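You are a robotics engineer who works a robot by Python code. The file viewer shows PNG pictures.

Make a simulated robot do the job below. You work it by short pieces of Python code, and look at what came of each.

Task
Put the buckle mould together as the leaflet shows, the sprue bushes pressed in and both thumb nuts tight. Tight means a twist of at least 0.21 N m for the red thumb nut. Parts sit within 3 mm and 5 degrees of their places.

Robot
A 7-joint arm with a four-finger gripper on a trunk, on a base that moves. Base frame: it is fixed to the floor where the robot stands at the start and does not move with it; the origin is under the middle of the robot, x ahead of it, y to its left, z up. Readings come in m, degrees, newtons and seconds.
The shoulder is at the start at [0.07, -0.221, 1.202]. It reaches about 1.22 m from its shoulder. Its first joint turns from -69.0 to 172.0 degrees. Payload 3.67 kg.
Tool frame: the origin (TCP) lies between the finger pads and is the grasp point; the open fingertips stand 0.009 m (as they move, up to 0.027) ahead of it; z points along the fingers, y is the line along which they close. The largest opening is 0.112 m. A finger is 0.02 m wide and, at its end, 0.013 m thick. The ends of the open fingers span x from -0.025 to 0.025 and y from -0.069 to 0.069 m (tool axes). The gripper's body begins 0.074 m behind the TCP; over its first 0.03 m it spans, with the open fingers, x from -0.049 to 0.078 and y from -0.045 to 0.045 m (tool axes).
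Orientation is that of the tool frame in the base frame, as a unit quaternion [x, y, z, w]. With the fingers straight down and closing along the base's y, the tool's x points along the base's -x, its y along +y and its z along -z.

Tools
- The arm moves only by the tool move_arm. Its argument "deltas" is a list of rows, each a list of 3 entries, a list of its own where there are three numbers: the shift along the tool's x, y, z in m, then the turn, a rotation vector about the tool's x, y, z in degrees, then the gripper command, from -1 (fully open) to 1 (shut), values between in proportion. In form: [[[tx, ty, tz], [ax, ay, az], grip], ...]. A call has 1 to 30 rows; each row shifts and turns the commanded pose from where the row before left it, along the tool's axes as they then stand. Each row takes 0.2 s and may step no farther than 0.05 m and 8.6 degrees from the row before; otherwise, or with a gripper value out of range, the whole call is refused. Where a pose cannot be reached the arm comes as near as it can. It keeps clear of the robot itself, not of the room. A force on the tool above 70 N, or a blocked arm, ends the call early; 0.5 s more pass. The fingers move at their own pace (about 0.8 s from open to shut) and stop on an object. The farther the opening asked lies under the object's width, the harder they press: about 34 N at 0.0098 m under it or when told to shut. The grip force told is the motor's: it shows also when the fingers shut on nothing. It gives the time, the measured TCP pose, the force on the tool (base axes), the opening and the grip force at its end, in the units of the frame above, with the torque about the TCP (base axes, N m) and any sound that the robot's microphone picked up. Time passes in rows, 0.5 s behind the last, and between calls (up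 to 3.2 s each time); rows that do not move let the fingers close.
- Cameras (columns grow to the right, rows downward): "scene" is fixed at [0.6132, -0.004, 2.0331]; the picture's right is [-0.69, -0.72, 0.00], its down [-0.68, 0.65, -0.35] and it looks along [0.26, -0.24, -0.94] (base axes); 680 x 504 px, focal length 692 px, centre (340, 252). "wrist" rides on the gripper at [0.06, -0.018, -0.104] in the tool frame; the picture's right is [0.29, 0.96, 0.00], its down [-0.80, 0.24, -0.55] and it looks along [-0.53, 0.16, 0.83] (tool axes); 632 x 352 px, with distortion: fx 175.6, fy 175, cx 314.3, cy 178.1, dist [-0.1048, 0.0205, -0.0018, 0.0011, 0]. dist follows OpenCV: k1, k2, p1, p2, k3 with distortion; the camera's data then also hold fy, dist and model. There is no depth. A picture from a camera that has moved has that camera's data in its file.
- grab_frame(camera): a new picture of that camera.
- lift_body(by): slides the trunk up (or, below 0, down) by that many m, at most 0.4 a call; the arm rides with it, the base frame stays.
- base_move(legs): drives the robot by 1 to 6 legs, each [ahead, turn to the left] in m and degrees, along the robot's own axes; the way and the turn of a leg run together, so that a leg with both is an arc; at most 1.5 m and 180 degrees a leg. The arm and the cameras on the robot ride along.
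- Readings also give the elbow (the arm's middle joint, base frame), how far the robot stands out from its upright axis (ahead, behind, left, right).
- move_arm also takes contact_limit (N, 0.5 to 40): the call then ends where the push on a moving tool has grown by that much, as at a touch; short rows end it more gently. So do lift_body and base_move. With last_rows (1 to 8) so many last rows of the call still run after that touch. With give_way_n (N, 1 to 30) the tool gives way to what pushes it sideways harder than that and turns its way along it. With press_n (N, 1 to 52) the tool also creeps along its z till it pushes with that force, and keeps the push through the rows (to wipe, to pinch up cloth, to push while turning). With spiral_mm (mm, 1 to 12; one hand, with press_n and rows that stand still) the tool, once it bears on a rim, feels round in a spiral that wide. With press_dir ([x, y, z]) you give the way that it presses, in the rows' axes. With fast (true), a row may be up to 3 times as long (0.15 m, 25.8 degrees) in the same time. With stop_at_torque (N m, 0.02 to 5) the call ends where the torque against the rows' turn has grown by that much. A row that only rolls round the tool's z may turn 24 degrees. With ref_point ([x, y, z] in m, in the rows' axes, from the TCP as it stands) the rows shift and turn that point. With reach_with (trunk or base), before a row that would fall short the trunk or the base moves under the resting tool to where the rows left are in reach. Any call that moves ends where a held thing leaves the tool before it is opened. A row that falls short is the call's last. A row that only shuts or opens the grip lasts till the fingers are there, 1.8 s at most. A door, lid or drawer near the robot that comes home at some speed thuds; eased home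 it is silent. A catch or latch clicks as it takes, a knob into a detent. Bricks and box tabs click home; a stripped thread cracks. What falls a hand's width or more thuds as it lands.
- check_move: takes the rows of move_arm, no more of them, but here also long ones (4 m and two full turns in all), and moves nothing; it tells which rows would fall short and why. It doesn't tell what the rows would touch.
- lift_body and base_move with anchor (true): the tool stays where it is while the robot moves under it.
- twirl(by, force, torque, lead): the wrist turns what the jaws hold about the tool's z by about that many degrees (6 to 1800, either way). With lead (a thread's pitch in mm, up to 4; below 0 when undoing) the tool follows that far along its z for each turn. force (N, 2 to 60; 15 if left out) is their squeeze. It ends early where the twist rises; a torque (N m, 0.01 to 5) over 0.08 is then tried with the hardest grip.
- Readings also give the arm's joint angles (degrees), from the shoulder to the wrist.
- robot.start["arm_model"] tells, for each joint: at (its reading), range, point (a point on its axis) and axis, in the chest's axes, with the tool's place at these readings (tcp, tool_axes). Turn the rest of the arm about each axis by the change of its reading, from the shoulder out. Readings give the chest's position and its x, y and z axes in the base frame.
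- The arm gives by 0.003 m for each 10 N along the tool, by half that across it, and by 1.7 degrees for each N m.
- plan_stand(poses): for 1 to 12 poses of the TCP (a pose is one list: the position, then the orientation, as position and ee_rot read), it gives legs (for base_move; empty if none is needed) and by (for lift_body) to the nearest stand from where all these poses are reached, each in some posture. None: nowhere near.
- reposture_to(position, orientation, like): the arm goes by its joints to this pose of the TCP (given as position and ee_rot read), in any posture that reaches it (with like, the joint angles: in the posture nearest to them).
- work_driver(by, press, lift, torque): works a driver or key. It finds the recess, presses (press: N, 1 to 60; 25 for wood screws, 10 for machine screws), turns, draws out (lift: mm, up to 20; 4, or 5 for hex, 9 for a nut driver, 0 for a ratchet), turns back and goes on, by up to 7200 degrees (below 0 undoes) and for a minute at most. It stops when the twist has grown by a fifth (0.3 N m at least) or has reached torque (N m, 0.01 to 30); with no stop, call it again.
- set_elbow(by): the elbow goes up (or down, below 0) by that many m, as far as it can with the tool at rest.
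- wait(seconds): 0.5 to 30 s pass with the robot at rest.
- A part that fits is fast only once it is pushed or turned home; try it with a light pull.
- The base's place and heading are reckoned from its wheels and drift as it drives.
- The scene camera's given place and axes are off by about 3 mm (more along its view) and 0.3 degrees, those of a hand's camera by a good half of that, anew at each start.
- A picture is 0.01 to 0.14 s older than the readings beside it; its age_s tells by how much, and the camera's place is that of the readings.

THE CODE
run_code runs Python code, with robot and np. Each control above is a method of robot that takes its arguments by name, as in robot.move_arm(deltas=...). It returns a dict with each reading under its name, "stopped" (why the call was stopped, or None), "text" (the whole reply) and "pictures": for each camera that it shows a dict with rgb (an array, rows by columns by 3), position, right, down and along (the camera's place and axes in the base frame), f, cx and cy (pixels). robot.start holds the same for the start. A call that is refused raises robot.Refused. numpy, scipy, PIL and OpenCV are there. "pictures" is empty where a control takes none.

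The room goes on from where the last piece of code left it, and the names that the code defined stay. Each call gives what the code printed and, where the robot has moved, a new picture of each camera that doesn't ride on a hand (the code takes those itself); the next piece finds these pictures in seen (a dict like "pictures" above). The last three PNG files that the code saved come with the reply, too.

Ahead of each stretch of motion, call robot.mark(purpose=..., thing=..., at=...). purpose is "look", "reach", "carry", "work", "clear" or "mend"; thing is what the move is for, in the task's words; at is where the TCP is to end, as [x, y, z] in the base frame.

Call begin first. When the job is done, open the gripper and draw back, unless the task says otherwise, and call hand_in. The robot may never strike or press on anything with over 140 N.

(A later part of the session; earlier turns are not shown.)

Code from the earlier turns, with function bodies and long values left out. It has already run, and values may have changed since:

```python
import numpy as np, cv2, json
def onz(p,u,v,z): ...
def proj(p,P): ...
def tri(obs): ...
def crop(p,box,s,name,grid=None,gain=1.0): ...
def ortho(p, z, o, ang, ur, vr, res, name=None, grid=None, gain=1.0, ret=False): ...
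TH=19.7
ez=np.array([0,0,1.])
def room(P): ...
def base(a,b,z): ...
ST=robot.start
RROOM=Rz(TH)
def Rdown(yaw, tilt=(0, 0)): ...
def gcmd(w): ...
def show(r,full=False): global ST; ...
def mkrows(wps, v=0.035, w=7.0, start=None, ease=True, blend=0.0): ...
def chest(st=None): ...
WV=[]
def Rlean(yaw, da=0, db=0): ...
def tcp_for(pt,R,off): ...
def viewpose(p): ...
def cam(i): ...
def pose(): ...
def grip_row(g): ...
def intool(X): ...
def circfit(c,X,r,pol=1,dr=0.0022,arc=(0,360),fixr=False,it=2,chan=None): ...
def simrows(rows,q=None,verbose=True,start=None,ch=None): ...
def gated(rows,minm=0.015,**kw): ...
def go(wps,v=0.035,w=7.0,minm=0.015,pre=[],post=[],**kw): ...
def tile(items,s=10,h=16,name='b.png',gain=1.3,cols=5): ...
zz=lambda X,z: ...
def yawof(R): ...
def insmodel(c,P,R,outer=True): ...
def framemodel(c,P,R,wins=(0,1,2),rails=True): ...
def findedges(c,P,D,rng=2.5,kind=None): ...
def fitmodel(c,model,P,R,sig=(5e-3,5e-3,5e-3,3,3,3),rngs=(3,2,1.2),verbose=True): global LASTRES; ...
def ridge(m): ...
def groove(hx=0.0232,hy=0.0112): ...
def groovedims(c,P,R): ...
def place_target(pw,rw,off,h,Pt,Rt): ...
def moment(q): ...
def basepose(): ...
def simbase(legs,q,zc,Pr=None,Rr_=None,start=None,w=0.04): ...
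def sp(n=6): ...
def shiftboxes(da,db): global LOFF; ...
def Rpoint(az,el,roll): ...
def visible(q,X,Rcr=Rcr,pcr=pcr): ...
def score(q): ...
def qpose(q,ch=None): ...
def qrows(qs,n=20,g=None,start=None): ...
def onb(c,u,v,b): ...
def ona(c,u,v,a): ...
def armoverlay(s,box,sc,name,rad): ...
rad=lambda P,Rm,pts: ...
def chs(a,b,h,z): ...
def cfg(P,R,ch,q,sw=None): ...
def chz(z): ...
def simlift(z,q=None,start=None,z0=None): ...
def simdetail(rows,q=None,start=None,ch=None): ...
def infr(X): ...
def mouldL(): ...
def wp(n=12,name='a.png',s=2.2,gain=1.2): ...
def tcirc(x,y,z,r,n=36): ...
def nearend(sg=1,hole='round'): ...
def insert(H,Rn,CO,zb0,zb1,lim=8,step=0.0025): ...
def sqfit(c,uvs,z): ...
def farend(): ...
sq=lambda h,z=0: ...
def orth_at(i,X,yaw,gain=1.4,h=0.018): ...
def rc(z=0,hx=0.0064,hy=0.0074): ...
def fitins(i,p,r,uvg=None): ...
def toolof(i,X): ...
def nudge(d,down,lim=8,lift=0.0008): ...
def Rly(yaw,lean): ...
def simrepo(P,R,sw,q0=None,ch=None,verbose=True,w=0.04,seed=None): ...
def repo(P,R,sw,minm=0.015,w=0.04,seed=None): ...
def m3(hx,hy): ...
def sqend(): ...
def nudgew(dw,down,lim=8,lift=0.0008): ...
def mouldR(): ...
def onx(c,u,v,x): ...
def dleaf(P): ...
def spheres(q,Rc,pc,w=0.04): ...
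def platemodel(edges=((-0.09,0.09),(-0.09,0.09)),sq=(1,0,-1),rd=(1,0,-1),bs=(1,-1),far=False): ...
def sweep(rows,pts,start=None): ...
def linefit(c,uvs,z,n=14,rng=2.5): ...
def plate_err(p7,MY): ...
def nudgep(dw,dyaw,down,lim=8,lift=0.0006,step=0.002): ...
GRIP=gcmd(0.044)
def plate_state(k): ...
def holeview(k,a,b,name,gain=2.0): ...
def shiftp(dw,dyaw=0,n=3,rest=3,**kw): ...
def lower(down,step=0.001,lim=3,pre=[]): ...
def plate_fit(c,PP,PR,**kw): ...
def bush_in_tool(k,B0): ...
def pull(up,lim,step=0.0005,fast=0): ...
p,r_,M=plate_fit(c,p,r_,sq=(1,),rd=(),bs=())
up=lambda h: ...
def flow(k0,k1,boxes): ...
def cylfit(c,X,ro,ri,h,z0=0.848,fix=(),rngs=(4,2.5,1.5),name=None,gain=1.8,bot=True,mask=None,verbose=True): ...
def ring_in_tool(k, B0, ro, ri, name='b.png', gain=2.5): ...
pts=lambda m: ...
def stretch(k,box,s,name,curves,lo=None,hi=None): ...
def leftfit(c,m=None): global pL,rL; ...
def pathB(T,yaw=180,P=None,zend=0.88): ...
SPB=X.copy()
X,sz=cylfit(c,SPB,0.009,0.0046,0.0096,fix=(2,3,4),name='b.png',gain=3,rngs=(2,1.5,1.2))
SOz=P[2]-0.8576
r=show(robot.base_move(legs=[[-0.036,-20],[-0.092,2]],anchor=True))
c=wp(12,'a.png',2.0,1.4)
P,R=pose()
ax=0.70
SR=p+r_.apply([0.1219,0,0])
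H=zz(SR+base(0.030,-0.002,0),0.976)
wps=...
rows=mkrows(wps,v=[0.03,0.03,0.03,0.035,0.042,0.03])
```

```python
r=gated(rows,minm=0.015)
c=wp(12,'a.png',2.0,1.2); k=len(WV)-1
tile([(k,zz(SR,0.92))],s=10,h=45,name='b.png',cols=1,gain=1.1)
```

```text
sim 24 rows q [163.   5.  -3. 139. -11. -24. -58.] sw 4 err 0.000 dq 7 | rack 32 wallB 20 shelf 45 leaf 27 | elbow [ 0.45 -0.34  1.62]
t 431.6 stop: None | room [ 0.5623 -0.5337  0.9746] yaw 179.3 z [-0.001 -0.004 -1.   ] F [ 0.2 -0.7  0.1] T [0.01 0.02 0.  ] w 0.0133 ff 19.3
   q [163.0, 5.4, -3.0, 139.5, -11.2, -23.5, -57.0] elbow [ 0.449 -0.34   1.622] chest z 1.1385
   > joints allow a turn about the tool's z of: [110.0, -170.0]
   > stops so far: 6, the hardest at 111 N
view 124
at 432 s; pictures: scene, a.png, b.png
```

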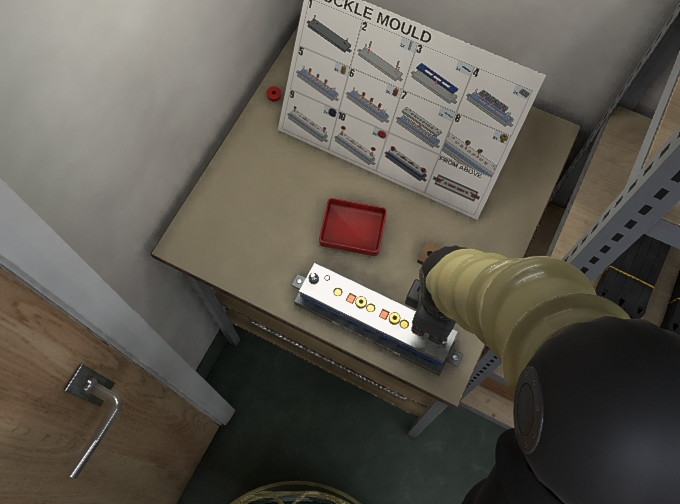

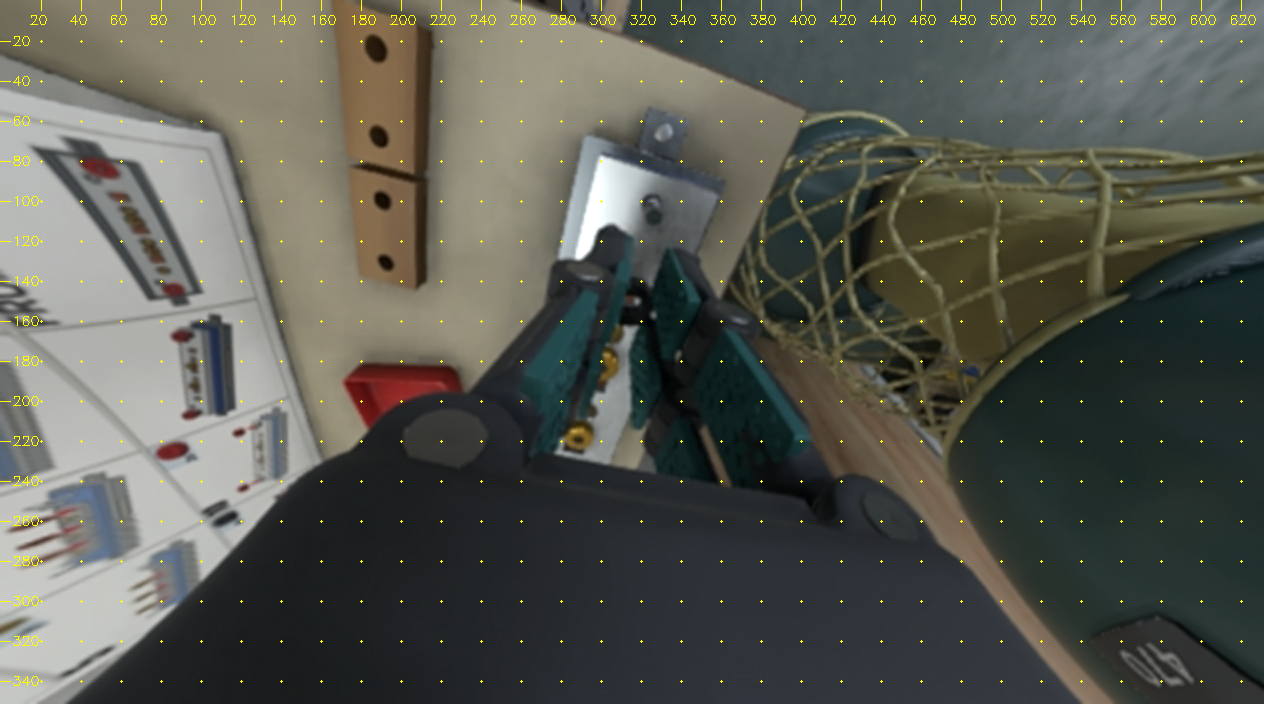

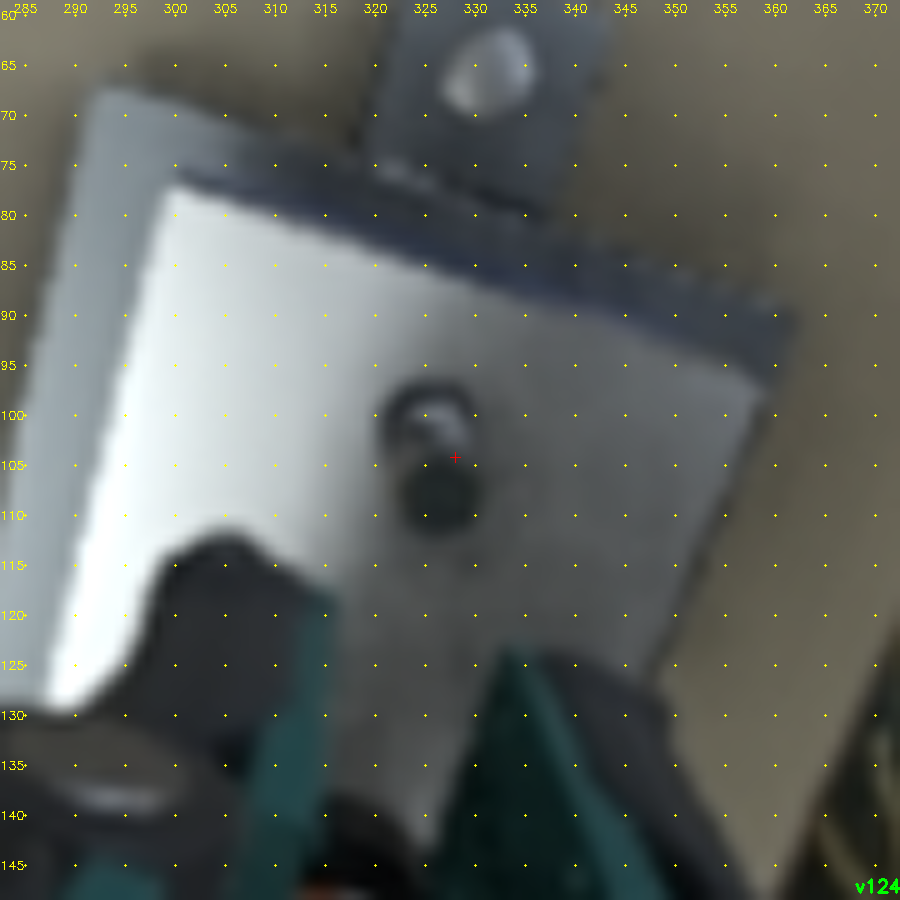

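```python
Xt,rt_,e=circfit(c,onz(c,326.5,108,0.931),0.0033,pol=1,dr=0.0015,it=3); print('stud top',room(Xt).round(4),rt_,e)
Xh,rh,e=circfit(c,onz(c,325.5,101.5,0.9063),0.0048,pol=1,dr=0.0015,it=3,arc=(90,280),fixr=True); print('hole',room(Xh).round(4),e)
print(room(onz(c,299.3,77.2,0.9063)),room(onz(c,359.3,97.5,0.9063)))
```

```text
stud top [ 0.5334 -0.5324  0.931 ] 0.0032299937131987783 0.00010166056729954451
hole [ 0.5326 -0.5321  0.9063] 7.511575585943423e-05
[ 0.5191 -0.5602  0.9063] [ 0.5201 -0.5037  0.9063]
at 432 s; pictures: none, as the robot has not moved
```

```python
S1=base(0.5332,-0.5324,0.9063)
def patch(k,X,h=(0.014,0.014),res=0.0002):
    return ortho(cam(k),X[2],X,TH,(-h[0],h[0]),(-h[1],h[1]),res,ret=True,gain=1.3).astype(np.float32)
def pshift(k0,k1,X,h=(0.013,0.014),X1=None,res=0.0002,pad=0.005):
    A=patch(k0,X,h,res); B=patch(k1,X if X1 is None else X1,(h[0]+pad,h[1]+pad),res)
    f=lambda I:(lambda g:cv2.GaussianBlur(g,(0,0),3)-cv2.GaussianBlur(g,(0,0),14))(np.log(I+10))
    m=cv2.matchTemplate(f(B),f(A),cv2.TM_CCOEFF_NORMED); _,v,_,(x,y)=cv2.minMaxLoc(m); n=pad/res
    d=base((x-n)*res,-(y-n)*res,0); return (d if X1 is None else d+zz(X1-X,0)),v
for z in (0.850,0.853,0.856,0.859):
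    XE=onz(cam(98),456,138,z); d,v=pshift(98,99,XE); print(z,room(XE).round(4),room(d)*1e3,round(v,3),'| 124:',room(onz(c,331.5,66,z)).round(4))
kref=len(WV)-1
SO=np.array([-0.0003,0.0001,0.0221]); CO=SO+[0,0,0.0096]
P,R=pose(); H=tcp_for(zz(S1,0.9355),R,CO)
r=go([(zz(H,P[2]-0.003),None,None),(H,None,None)],v=0.012)
c=wp(12,'a.png',2.0,1.2); k=len(WV)-1
for z in (0.851,0.854,0.857):
    XE=onz(cam(kref),331.5,66,z); d,v=pshift(kref,k,XE,h=(0.009,0.013)); P,R=pose(); print(z,room(d)*1e3,round(v,3),'stud-held mm',room(S1+d-P-R.apply(CO))[:2]*1e3)
```

```text
0.85 [ 0.5006 -0.5294  0.85  ] [-0.   2.2  0. ] 0.865 | 124: [ 0.5019 -0.5318  0.85  ]
0.853 [ 0.5003 -0.5323  0.853 ] [-0.2  1.6  0. ] 0.856 | 124: [ 0.502 -0.532  0.853]
0.856 [ 0.5    -0.5352  0.856 ] [-0.2  0.8  0. ] 0.846 | 124: [ 0.502  -0.5323  0.856 ]
0.859 [ 0.4997 -0.5381  0.859 ] [-0.2  0.2  0. ] 0.84 | 124: [ 0.5021 -0.5325  0.859 ]
sim 4 rows q [163.   7.  -7. 141. -13. -22. -59.] sw 5 err 0.000 dq 1 | rack 33 | elbow [ 0.43 -0.34  1.62]
t 432.9 stop: None | room [ 0.5314 -0.5325  0.9655] yaw 179.3 z [-0.002 -0.002 -1.   ] F [-0.6  0.1 -1.2] T [0.01 0.01 0.  ] w 0.0133 ff 19.0
   q [162.9, 7.1, -6.7, 140.9, -13.5, -21.7, -58.8] elbow [ 0.433 -0.347  1.62 ] chest z 1.1385
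   > joints allow a turn about the tool's z of: [120.0, -170.0]
   > stops so far: 6, the hardest at 111 N
view 125
0.851 [-1.4  0.2  0. ] 0.857 stud-held mm [0.3492 0.6431]
0.854 [-1.8  0.2  0. ] 0.854 stud-held mm [-0.0508  0.6431]
0.857 [-2.2  0.2  0. ] 0.852 stud-held mm [-0.4508  0.6431]
at 433 s; pictures: scene, a.png
```

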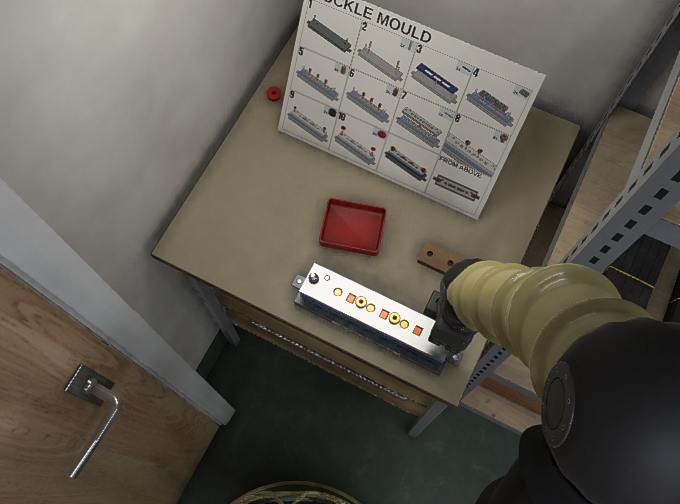

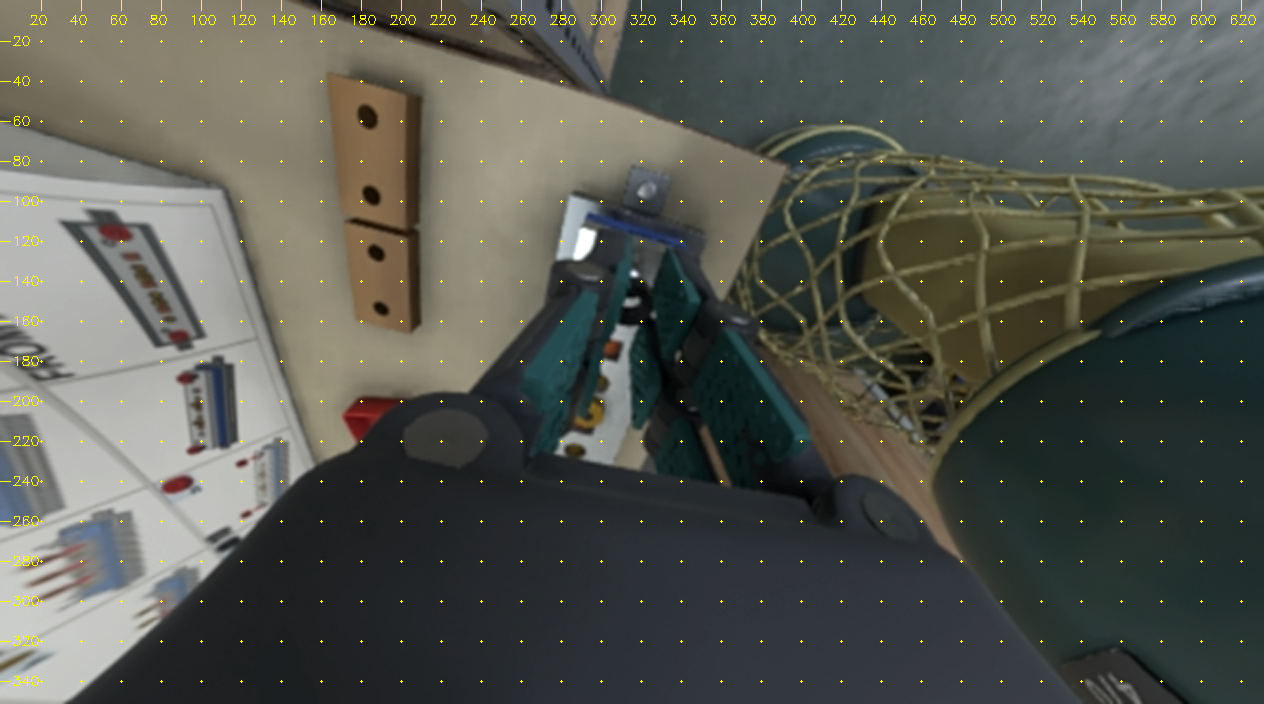

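```python
XE=onz(cam(kref),331.5,66,0.853); S1ref=S1.copy()
def rightfit(k):
    d,v=pshift(kref,k,XE,h=(0.009,0.013),pad=0.008); P,R=pose(); Bt=P+R.apply(CO); S=S1ref+d
    print('match %.2f stud'%v,room(S).round(4),'held bottom',room(Bt).round(4),'d mm',(room(S-Bt)[:2]*1e3).round(2)); return S,zz(S-Bt,0)
P,R=pose(); d=R.inv().apply(base(0.0002,0.0007,0)-0.002*ez)
r=lower(0.029,0.002,5,pre=[[[float(x) for x in d],[0,0,0],GRIP]])
c=wp(12,'a.png',2.0,1.2); S1,dw=rightfit(len(WV)-1)
```

```text
sim 16 rows q [159.   7.  -7. 141. -14. -17. -59.] sw 4 err 0.000 dq 0 | rack 32 | elbow [ 0.45 -0.38  1.61]
t 436.8 stop: stopped in row 16: the force on the tool changed by as much as was asked; the commanded pose now lies on the row's line, as far along as the tool got | room [ 0.5309 -0.5331  0.9391] yaw 179.3 z [-0.001 -0.004 -1.   ] F [0.3 0.1 0.7] T [ 0.01 -0.   -0.03] w 0.0133 ff 19.1
   q [159.0, 6.9, -6.8, 141.4, -14.0, -17.2, -58.4] elbow [ 0.449 -0.376  1.605] chest z 1.1385
   > joints allow a turn about the tool's z of: [140.0, -170.0]
   > stops so far: 6, the hardest at 111 N
   > stopped in row 16: the force on the tool changed by as much as was asked; the commanded pose now lies on the row's line, as far along as the tool got
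view 126
match 0.81 stud [ 0.5322 -0.5324  0.9063] held bottom [ 0.5319 -0.5323  0.907 ] d mm [ 0.31 -0.07]
at 437 s; pictures: scene, a.png
```

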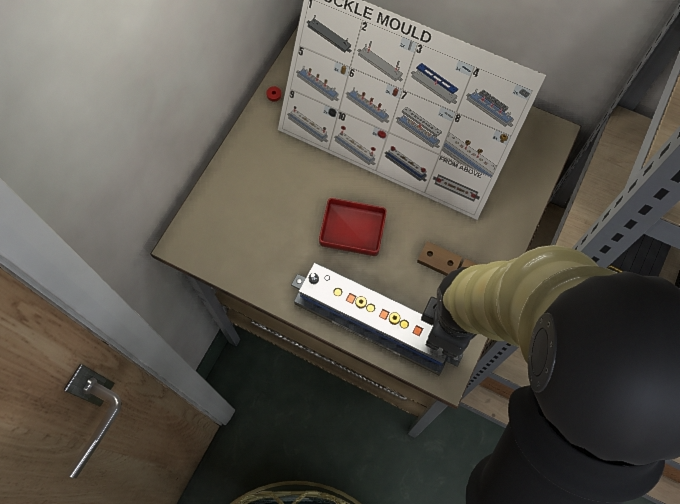

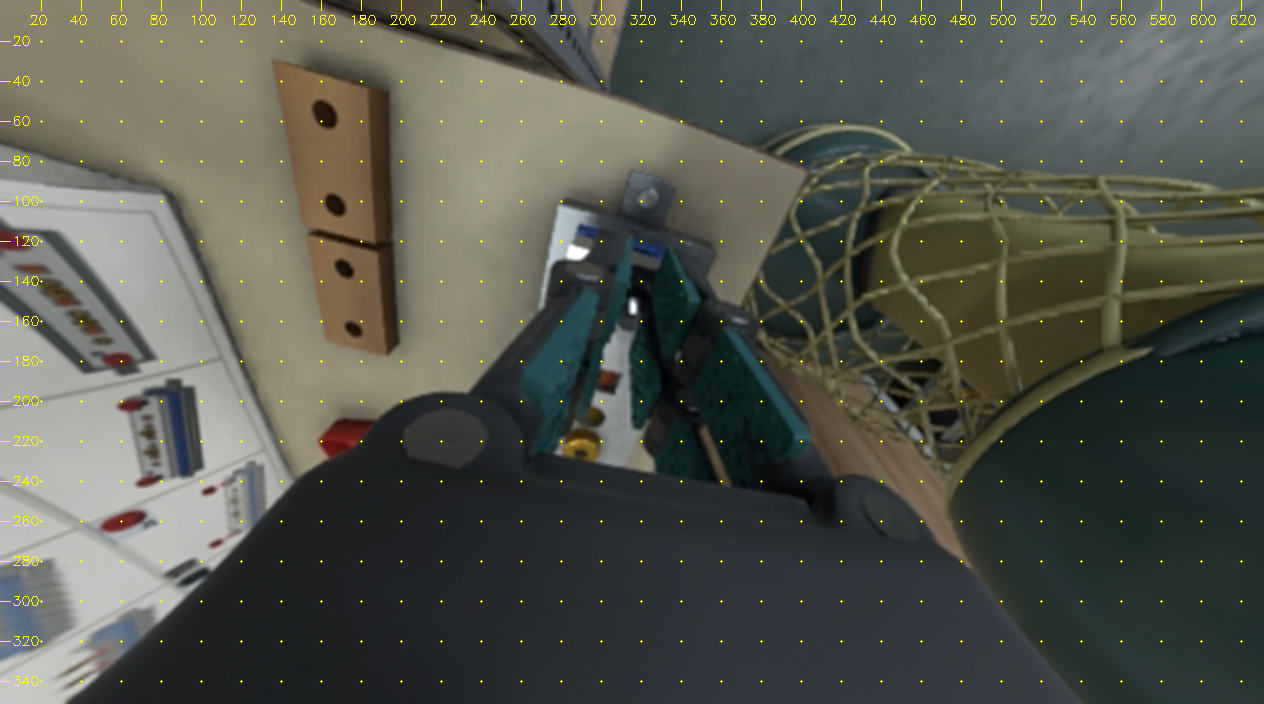

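```python
NF=base(1.027,-0.859,0.860); NB=base(0.897,-1.027,0.860)
for nm,N_ in (('F',NF),('B',NB)):
    L=[]
    for k in range(len(WV)):
        ck=cam(k); uv=proj(ck,np.array([N_]))[0]; d=np.linalg.norm(N_-ck['position']); al=np.dot(N_-ck['position'],ck['along'])
        if nm=='B' and room(ck['position'])[1]>-0.95: continue
        if 5<uv[0]<627 and 5<uv[1]<347 and al>0.3*d and d<0.33: L.append(k); print(nm,k,uv.round(0),round(d,3),room(ck['position']).round(3))
    tile([(k,N_) for k in L[-10:]],s=5,h=30,name='a.png' if nm=='F' else 'b.png',gain=1.8,cols=5)
crop(WV[111],(0,60,160,230),6,'c.png',gain=1.3)
```

```text
F 14 [324. 282.] 0.32 [ 0.948 -0.577  0.989]
F 54 [87. 29.] 0.207 [ 1.023 -1.012  0.999]
F 76 [217.  38.] 0.179 [ 0.953 -0.805  1.013]
F 77 [202.  36.] 0.138 [ 0.966 -0.81   0.974]
B 39 [282. 220.] 0.272 [ 0.694 -1.038  1.041]
B 40 [281. 220.] 0.271 [ 0.695 -1.037  1.04 ]
B 41 [281. 247.] 0.243 [ 0.696 -1.049  0.994]
B 42 [285. 217.] 0.265 [ 0.703 -1.039  1.041]
B 47 [341.  52.] 0.177 [ 0.88  -1.008  1.035]
B 48 [339.  54.] 0.136 [ 0.886 -1.013  0.995]
B 52 [308. 159.] 0.225 [ 0.963 -1.005  1.074]
B 53 [310. 156.] 0.226 [ 0.957 -1.004  1.076]
B 54 [290. 231.] 0.188 [ 1.023 -1.012  0.999]
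B 55 [340.  53.] 0.218 [ 0.846 -1.005  1.071]
at 437 s; pictures: a.png, b.png, c.png
```

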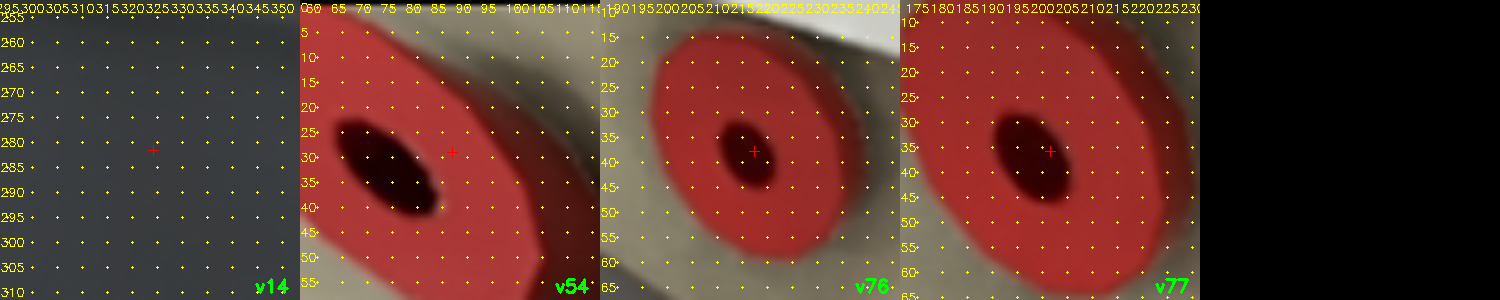

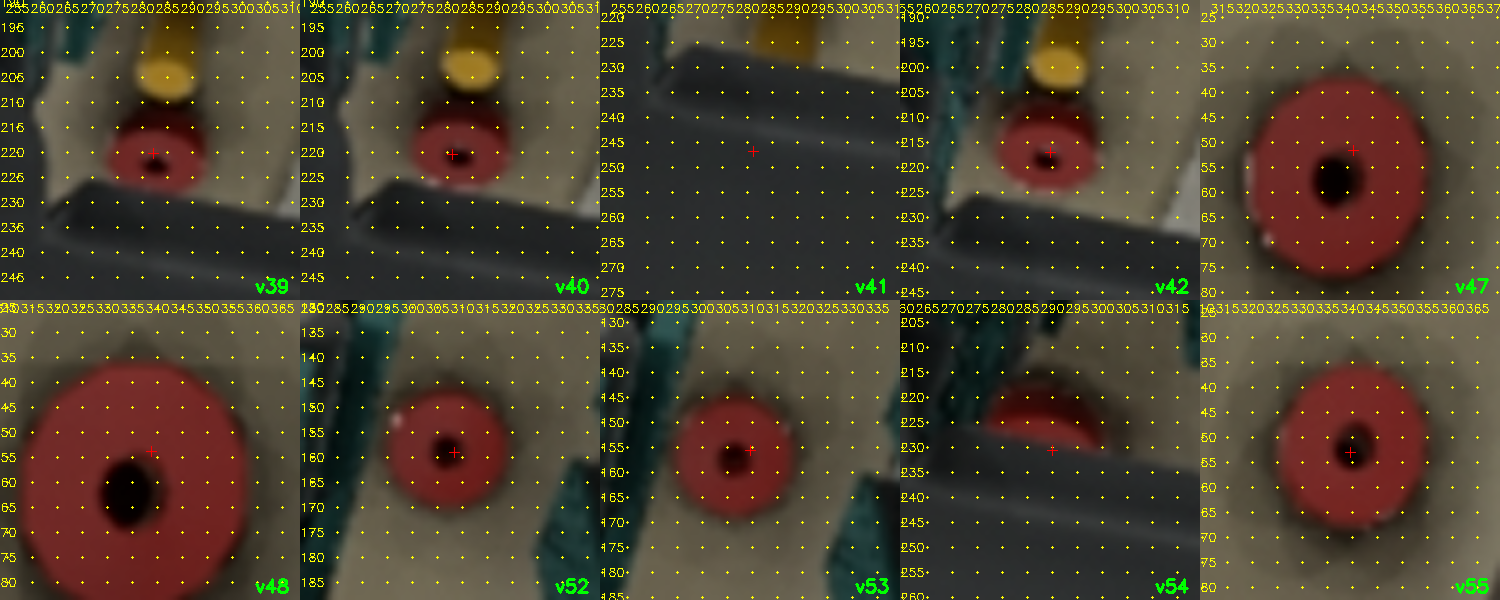

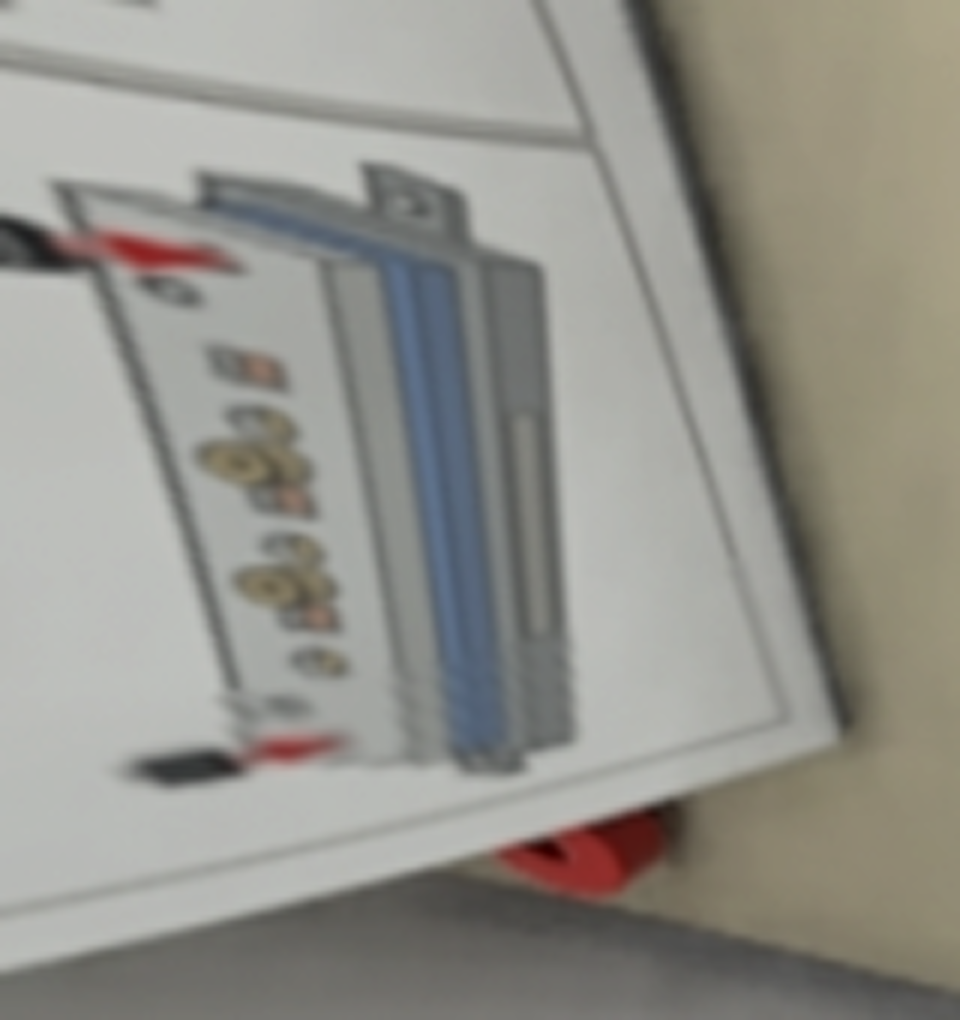

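```python
for k,(u,v) in {76:(216,38.5),77:(198.5,37),47:(337,57.5),42:(284,219)}.items():
    ck=cam(k); X0=onz(ck,u,v,0.861); X,sz=cylfit(ck,X0,0.015,0.004,0.013,rngs=(3,2,1.2))
    print(k,'yaw',yawof(viewpose(WV[k])[1]),room(viewpose(WV[k])[0]))
crop(WV[76],(0,0,632,352),2.4,'a.png',grid=20,gain=1.3)
crop(WV[54],(0,0,632,352),2.4,'b.png',grid=20,gain=1.8)
s=sp(); crop(s,(200,0,380,180),7,'c.png',grid=20,gain=1.2)
```

```text
[ 1.0254 -0.8578  0.8656] ro 0.0144 ri 0.0041 h 0.0176 n 69 med 0.11
76 yaw -159.23629187442108 [ 1.0257 -0.7584  0.9337]
[ 1.0304 -0.8617  0.8575] ro 0.0154 ri 0.0045 h 0.0095 n 67 med 0.19
77 yaw -159.684455718877 [ 1.0404 -0.7641  0.8954]
[ 0.8919 -1.0261  0.8613] ro 0.0145 ri 0.0044 h 0.0133 n 57 med 0.19
47 yaw -1.166219433442501 [ 0.8239 -1.0241  0.9333]
[ 0.895  -1.0279  0.8654] ro 0.0142 ri 0.0033 h 0.0174 n 70 med 0.20
42 yaw 179.93739228357728 [ 0.759  -1.0221  0.9389]
at 437 s; pictures: a.png, b.png, c.png
```

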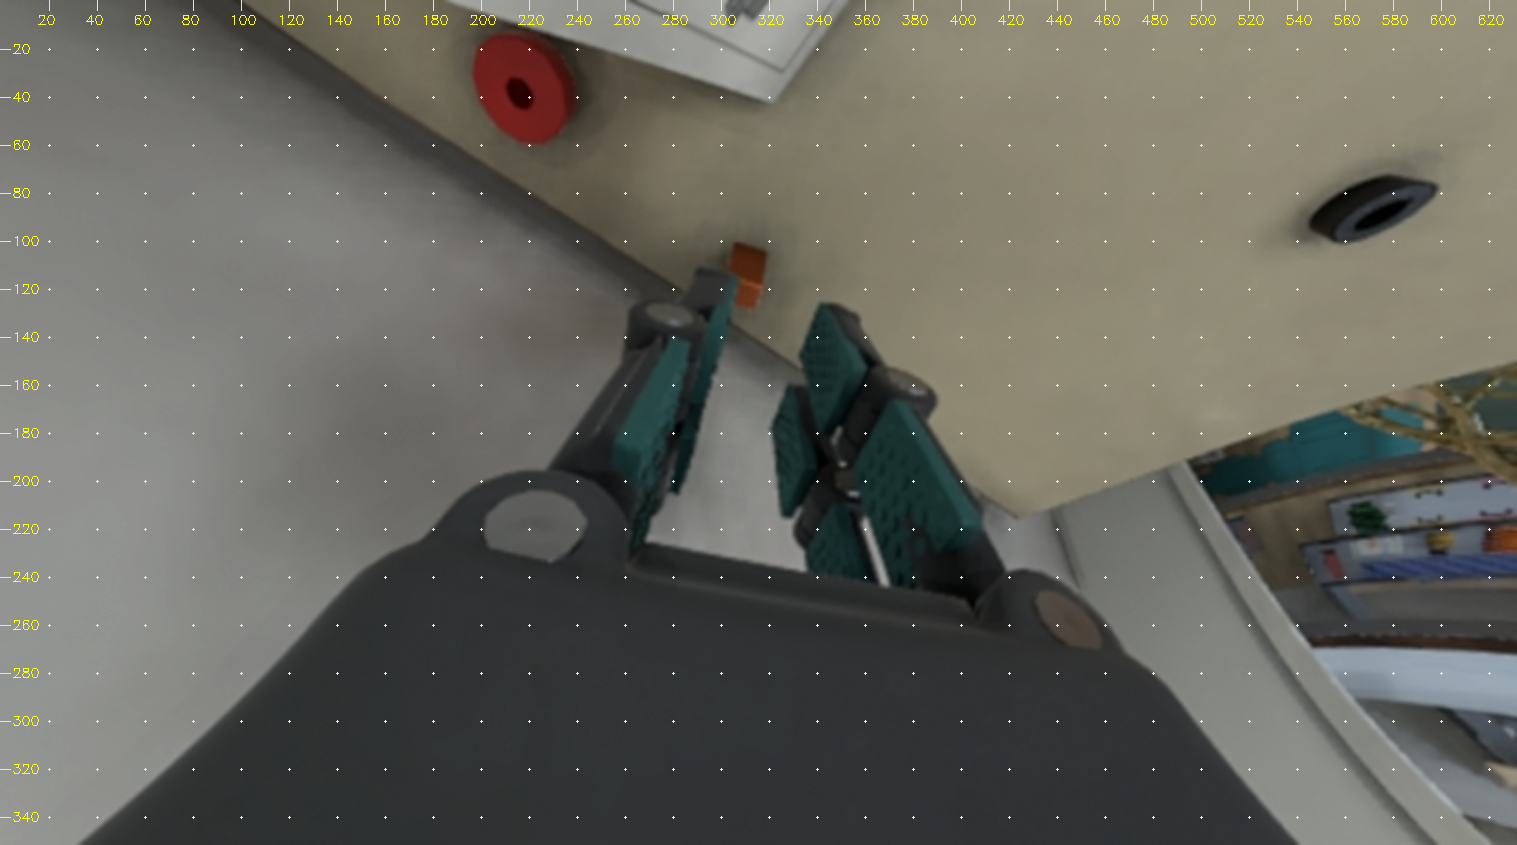

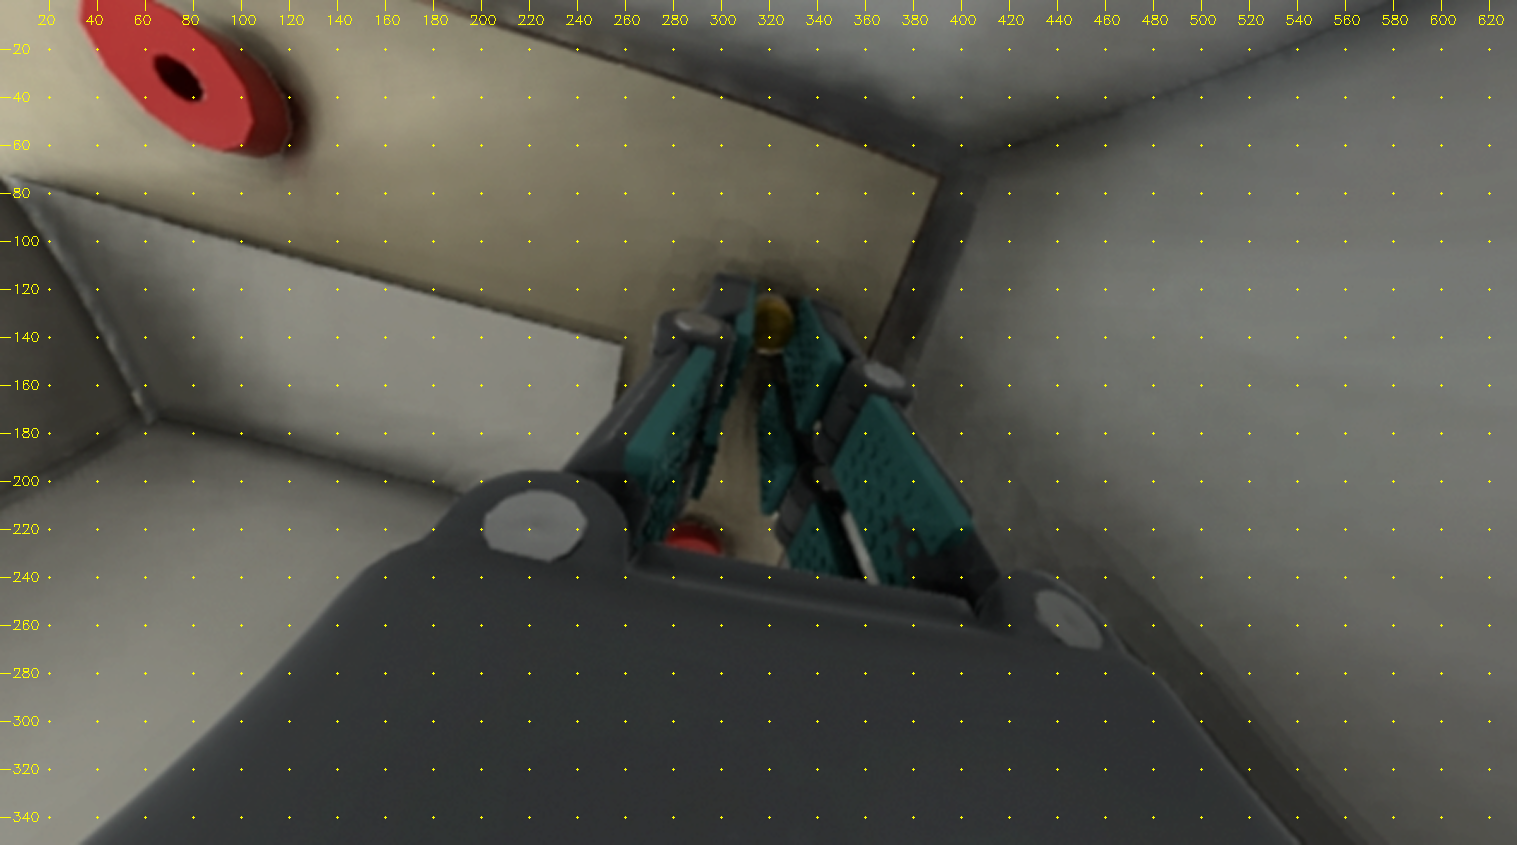

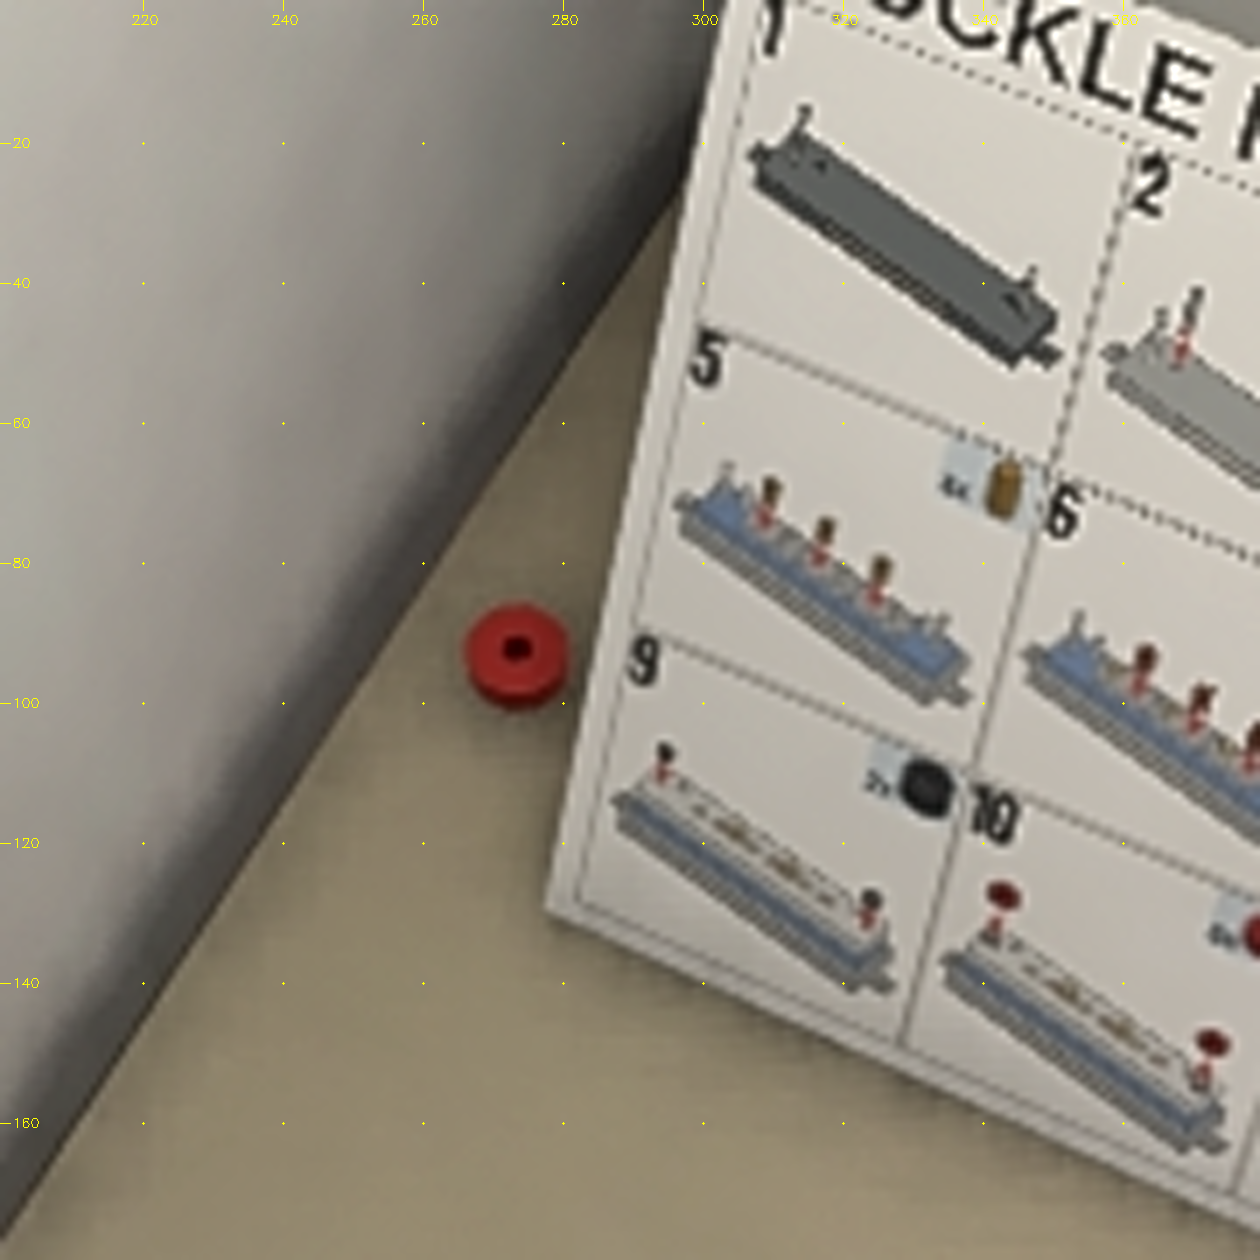

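```python
X,e=tri([(cam(76),216,38.5),(cam(77),198.3,37)]); print(room(X),e)
for k,(u,v) in {54:(74,32)}.items():
    ck=cam(k); X,sz=cylfit(ck,onz(ck,u,v,0.863),0.0147,0.004,0.015,rngs=(5,3,2,1.2))
P,R=pose(); q0=np.array(ST['joint angles']); zc=chest()[1][2]
NB=base(0.895,-1.027,0.863)
wpsB=[(zz(P,0.972),None,gcmd(0.026)),(base(0.60,-0.62,1.05),Rdown(180),gcmd(0.038)),(base(0.75,-0.85,1.17),Rlean(180,0,-4),None),(base(0.775,-0.93,1.183),Rlean(180,0,-8),None),(base(0.79,-1.0,1.168),Rlean(180,0,-6),None),(base(0.81,-1.017,1.10),Rlean(180,0,-2),None),(base(0.85,-1.021,0.955),Rdown(180),None)]
rows=mkrows(wpsB,v=[0.02,0.042,0.042,0.035,0.03,0.03,0.03]); q,m,e=simrows(rows)
Ph=np.array([0.85,-1.021,0.955]); Rh=RROOM.T@Rdown(180).as_matrix()
for legs in ([[0.10,-2],[0.036,20]],[[0.095,-3],[0.04,28]]):
    q2,bp=simbase(legs,q,zc,Ph,Rh,w=0.038)
    G0=GRIP; GRIP=gcmd(0.038)
    rows2=mkrows([(zz(NB,0.91),None,None),(zz(NB,0.881),None,None)],v=0.02,start=(base(*Ph),Rdown(180))); GRIP=G0
    simrows(rows2,q=q2,start=(base(*Ph),Rdown(180)),ch=chs(*bp,zc))
```

```text
[ 1.0234 -0.8564  0.8696] [array([0. , 0.1]), array([-0. , -0.1])]
[ 1.0223 -0.8544  0.8628] ro 0.0145 ri 0.0043 h 0.0148 n 59 med 0.14
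sim 26 rows q [109.   2.   6.  34.  -6. -75. -61.] sw 6 err 0.000 dq 8 | rack 32 wallB 18 shelf 58 leaf 29 | elbow [ 0.63 -0.6   1.27]
base -> [  0.641  -0.109 -45.5  ] q [137.  19. -10.  87.  -9. -48. -59.] sw 7 err 0.000 min [110.   1. -10.  37.  -9. -73. -61.] max [137.  19.   6.  87.  -6. -48. -59.] wallB 18 shelf 59 leaf 36 tool [ 0.85  -1.021  0.955]
sim 6 rows q [129.  17.  -7.  82.  -8. -45. -58.] sw 5 err 0.000 dq 2 | wallB 12 leaf 11 | elbow [ 0.71 -0.72  1.42]
base -> [  0.642  -0.106 -38.5  ] q [141.  24. -17.  90. -10. -46. -60.] sw 7 err 0.000 min [110.  -0. -17.  37. -10. -73. -61.] max [141.  24.   7.  90.  -6. -46. -59.] wallB 18 shelf 48 leaf 36 tool [ 0.85  -1.021  0.955]
sim 6 rows q [132.  24. -13.  86.  -9. -43. -58.] sw 6 err 0.000 dq 2 | wallB 12 shelf 54 leaf 13 | elbow [ 0.71 -0.73  1.43]
at 437 s; pictures: none, as the robot has not moved
```

```python
P,R=pose()
robot.mark(purpose='reach',thing='thumb nut',at=[float(x) for x in zz(NB,0.881)])
wpsB[-1]=(base(0.835,-1.020,0.955),Rdown(180),None)
r=go(wpsB,v=[0.02,0.042,0.042,0.035,0.03,0.03,0.03],pre=[grip_row(gcmd(0.026))],minm=0.015)
c=wp(12,'a.png',2.0,1.4)
P,R=pose(); q0=np.array(ST['joint angles'])
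legsIn=[[0.095,-3],[0.043,27]]
q2,bp=simbase(legsIn,q0,chest()[1][2],room(P),RROOM.T@R.as_matrix(),w=0.038)
tile([(len(WV)-1,NB)],s=10,h=30,name='b.png',cols=1,gain=2)
```

```text
sim 27 rows q [110.   2.   6.  38.  -6. -73. -62.] sw 6 err 0.000 dq 8 | rack 32 wallB 19 shelf 58 leaf 29 | elbow [ 0.62 -0.6   1.28]
t 443.1 stop: None | room [ 0.8366 -1.0198  0.9523] yaw 180.0 z [ 0.003  0.006 -1.   ] F [-0.6 -0.7 -0.2] T [0.04 0.01 0.04] w 0.0383 ff 0.0
   q [110.2, 2.7, 6.6, 37.9, -7.2, -72.7, -61.8] elbow [ 0.616 -0.603  1.285] chest z 1.1388
   > joints allow a turn about the tool's z of: [250.0, -120.0]
   > stops so far: 6, the hardest at 111 N
view 127
base -> [  0.643  -0.109 -39.5  ] q [142.  25. -16.  91. -11. -46. -60.] sw 8 err 0.000 min [111.   1. -16.  40. -11. -72. -61.] max [142.  25.   7.  91.  -7. -46. -59.] wallB 19 shelf 47 leaf 35 tool [ 0.837 -1.019  0.952]
at 443 s; pictures: scene, a.png, b.png
```

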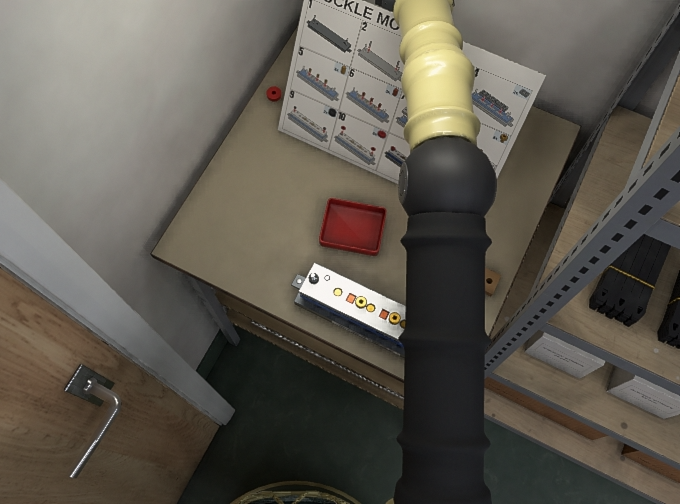

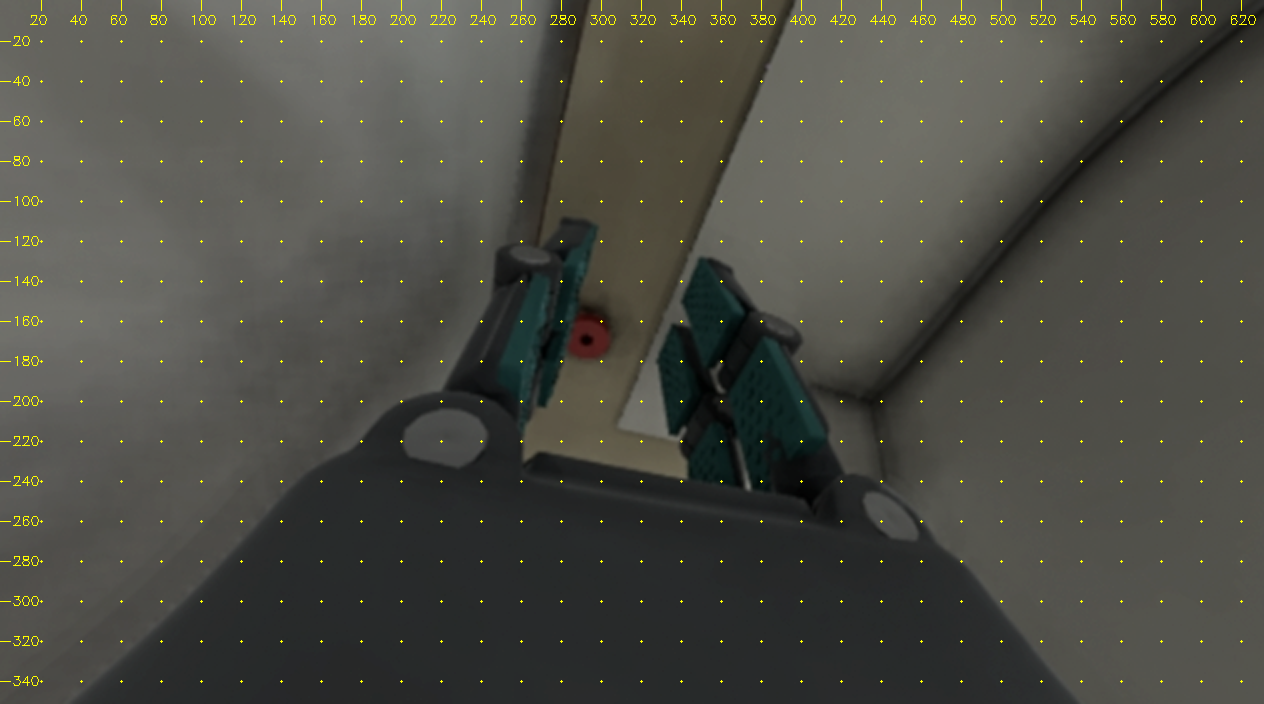

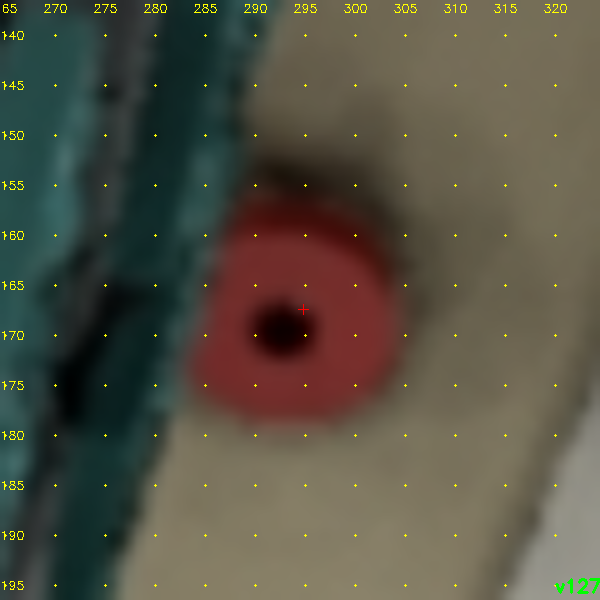

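```python
NB=onz(c,292.7,169.5,0.863); print(room(NB))
r=show(robot.base_move(legs=legsIn,anchor=True)); print(basepose())
c=wp(12,'a.png',2.0,1.4)
def nut_at(c,X0,z=0.863):
    X,rr,e=circfit(c,zz(X0,z),0.004,pol=1,dr=0.0035,it=4,chan=(1,0,0)); print('nut',room(X).round(4),'r %.4f'%rr,'in tool',intool(X).round(4)); return X
X=nut_at(c,NB); print('drift',room(X-NB)*1e3)
tile([(len(WV)-1,X)],s=10,h=30,name='b.png',cols=1,gain=2)
```

```text
[ 0.8988 -1.0289  0.863 ]
t 449.8 stop: None | room [ 0.8265 -1.0194  0.9526] yaw 179.5 z [ 0.007  0.005 -1.   ] F [ 0.8  0.2 -0.9] T [-0.01  0.    0.  ] w 0.0383 ff 0.0
   q [141.7, 24.6, -16.7, 91.0, -10.2, -45.7, -60.9] elbow [ 0.652 -0.698  1.481] chest z 1.1379
   > stops so far: 6, the hardest at 111 N
(np.float64(0.6431343993168891), np.float64(-0.10207176110611724), -40.0)
view 128
nut [ 0.8948 -1.0271  0.863 ] r 0.0037 in tool [-0.0676 -0.0075  0.0897]
drift [-3.9114  1.795   0.    ]
at 450 s; pictures: scene, a.png, b.png
```

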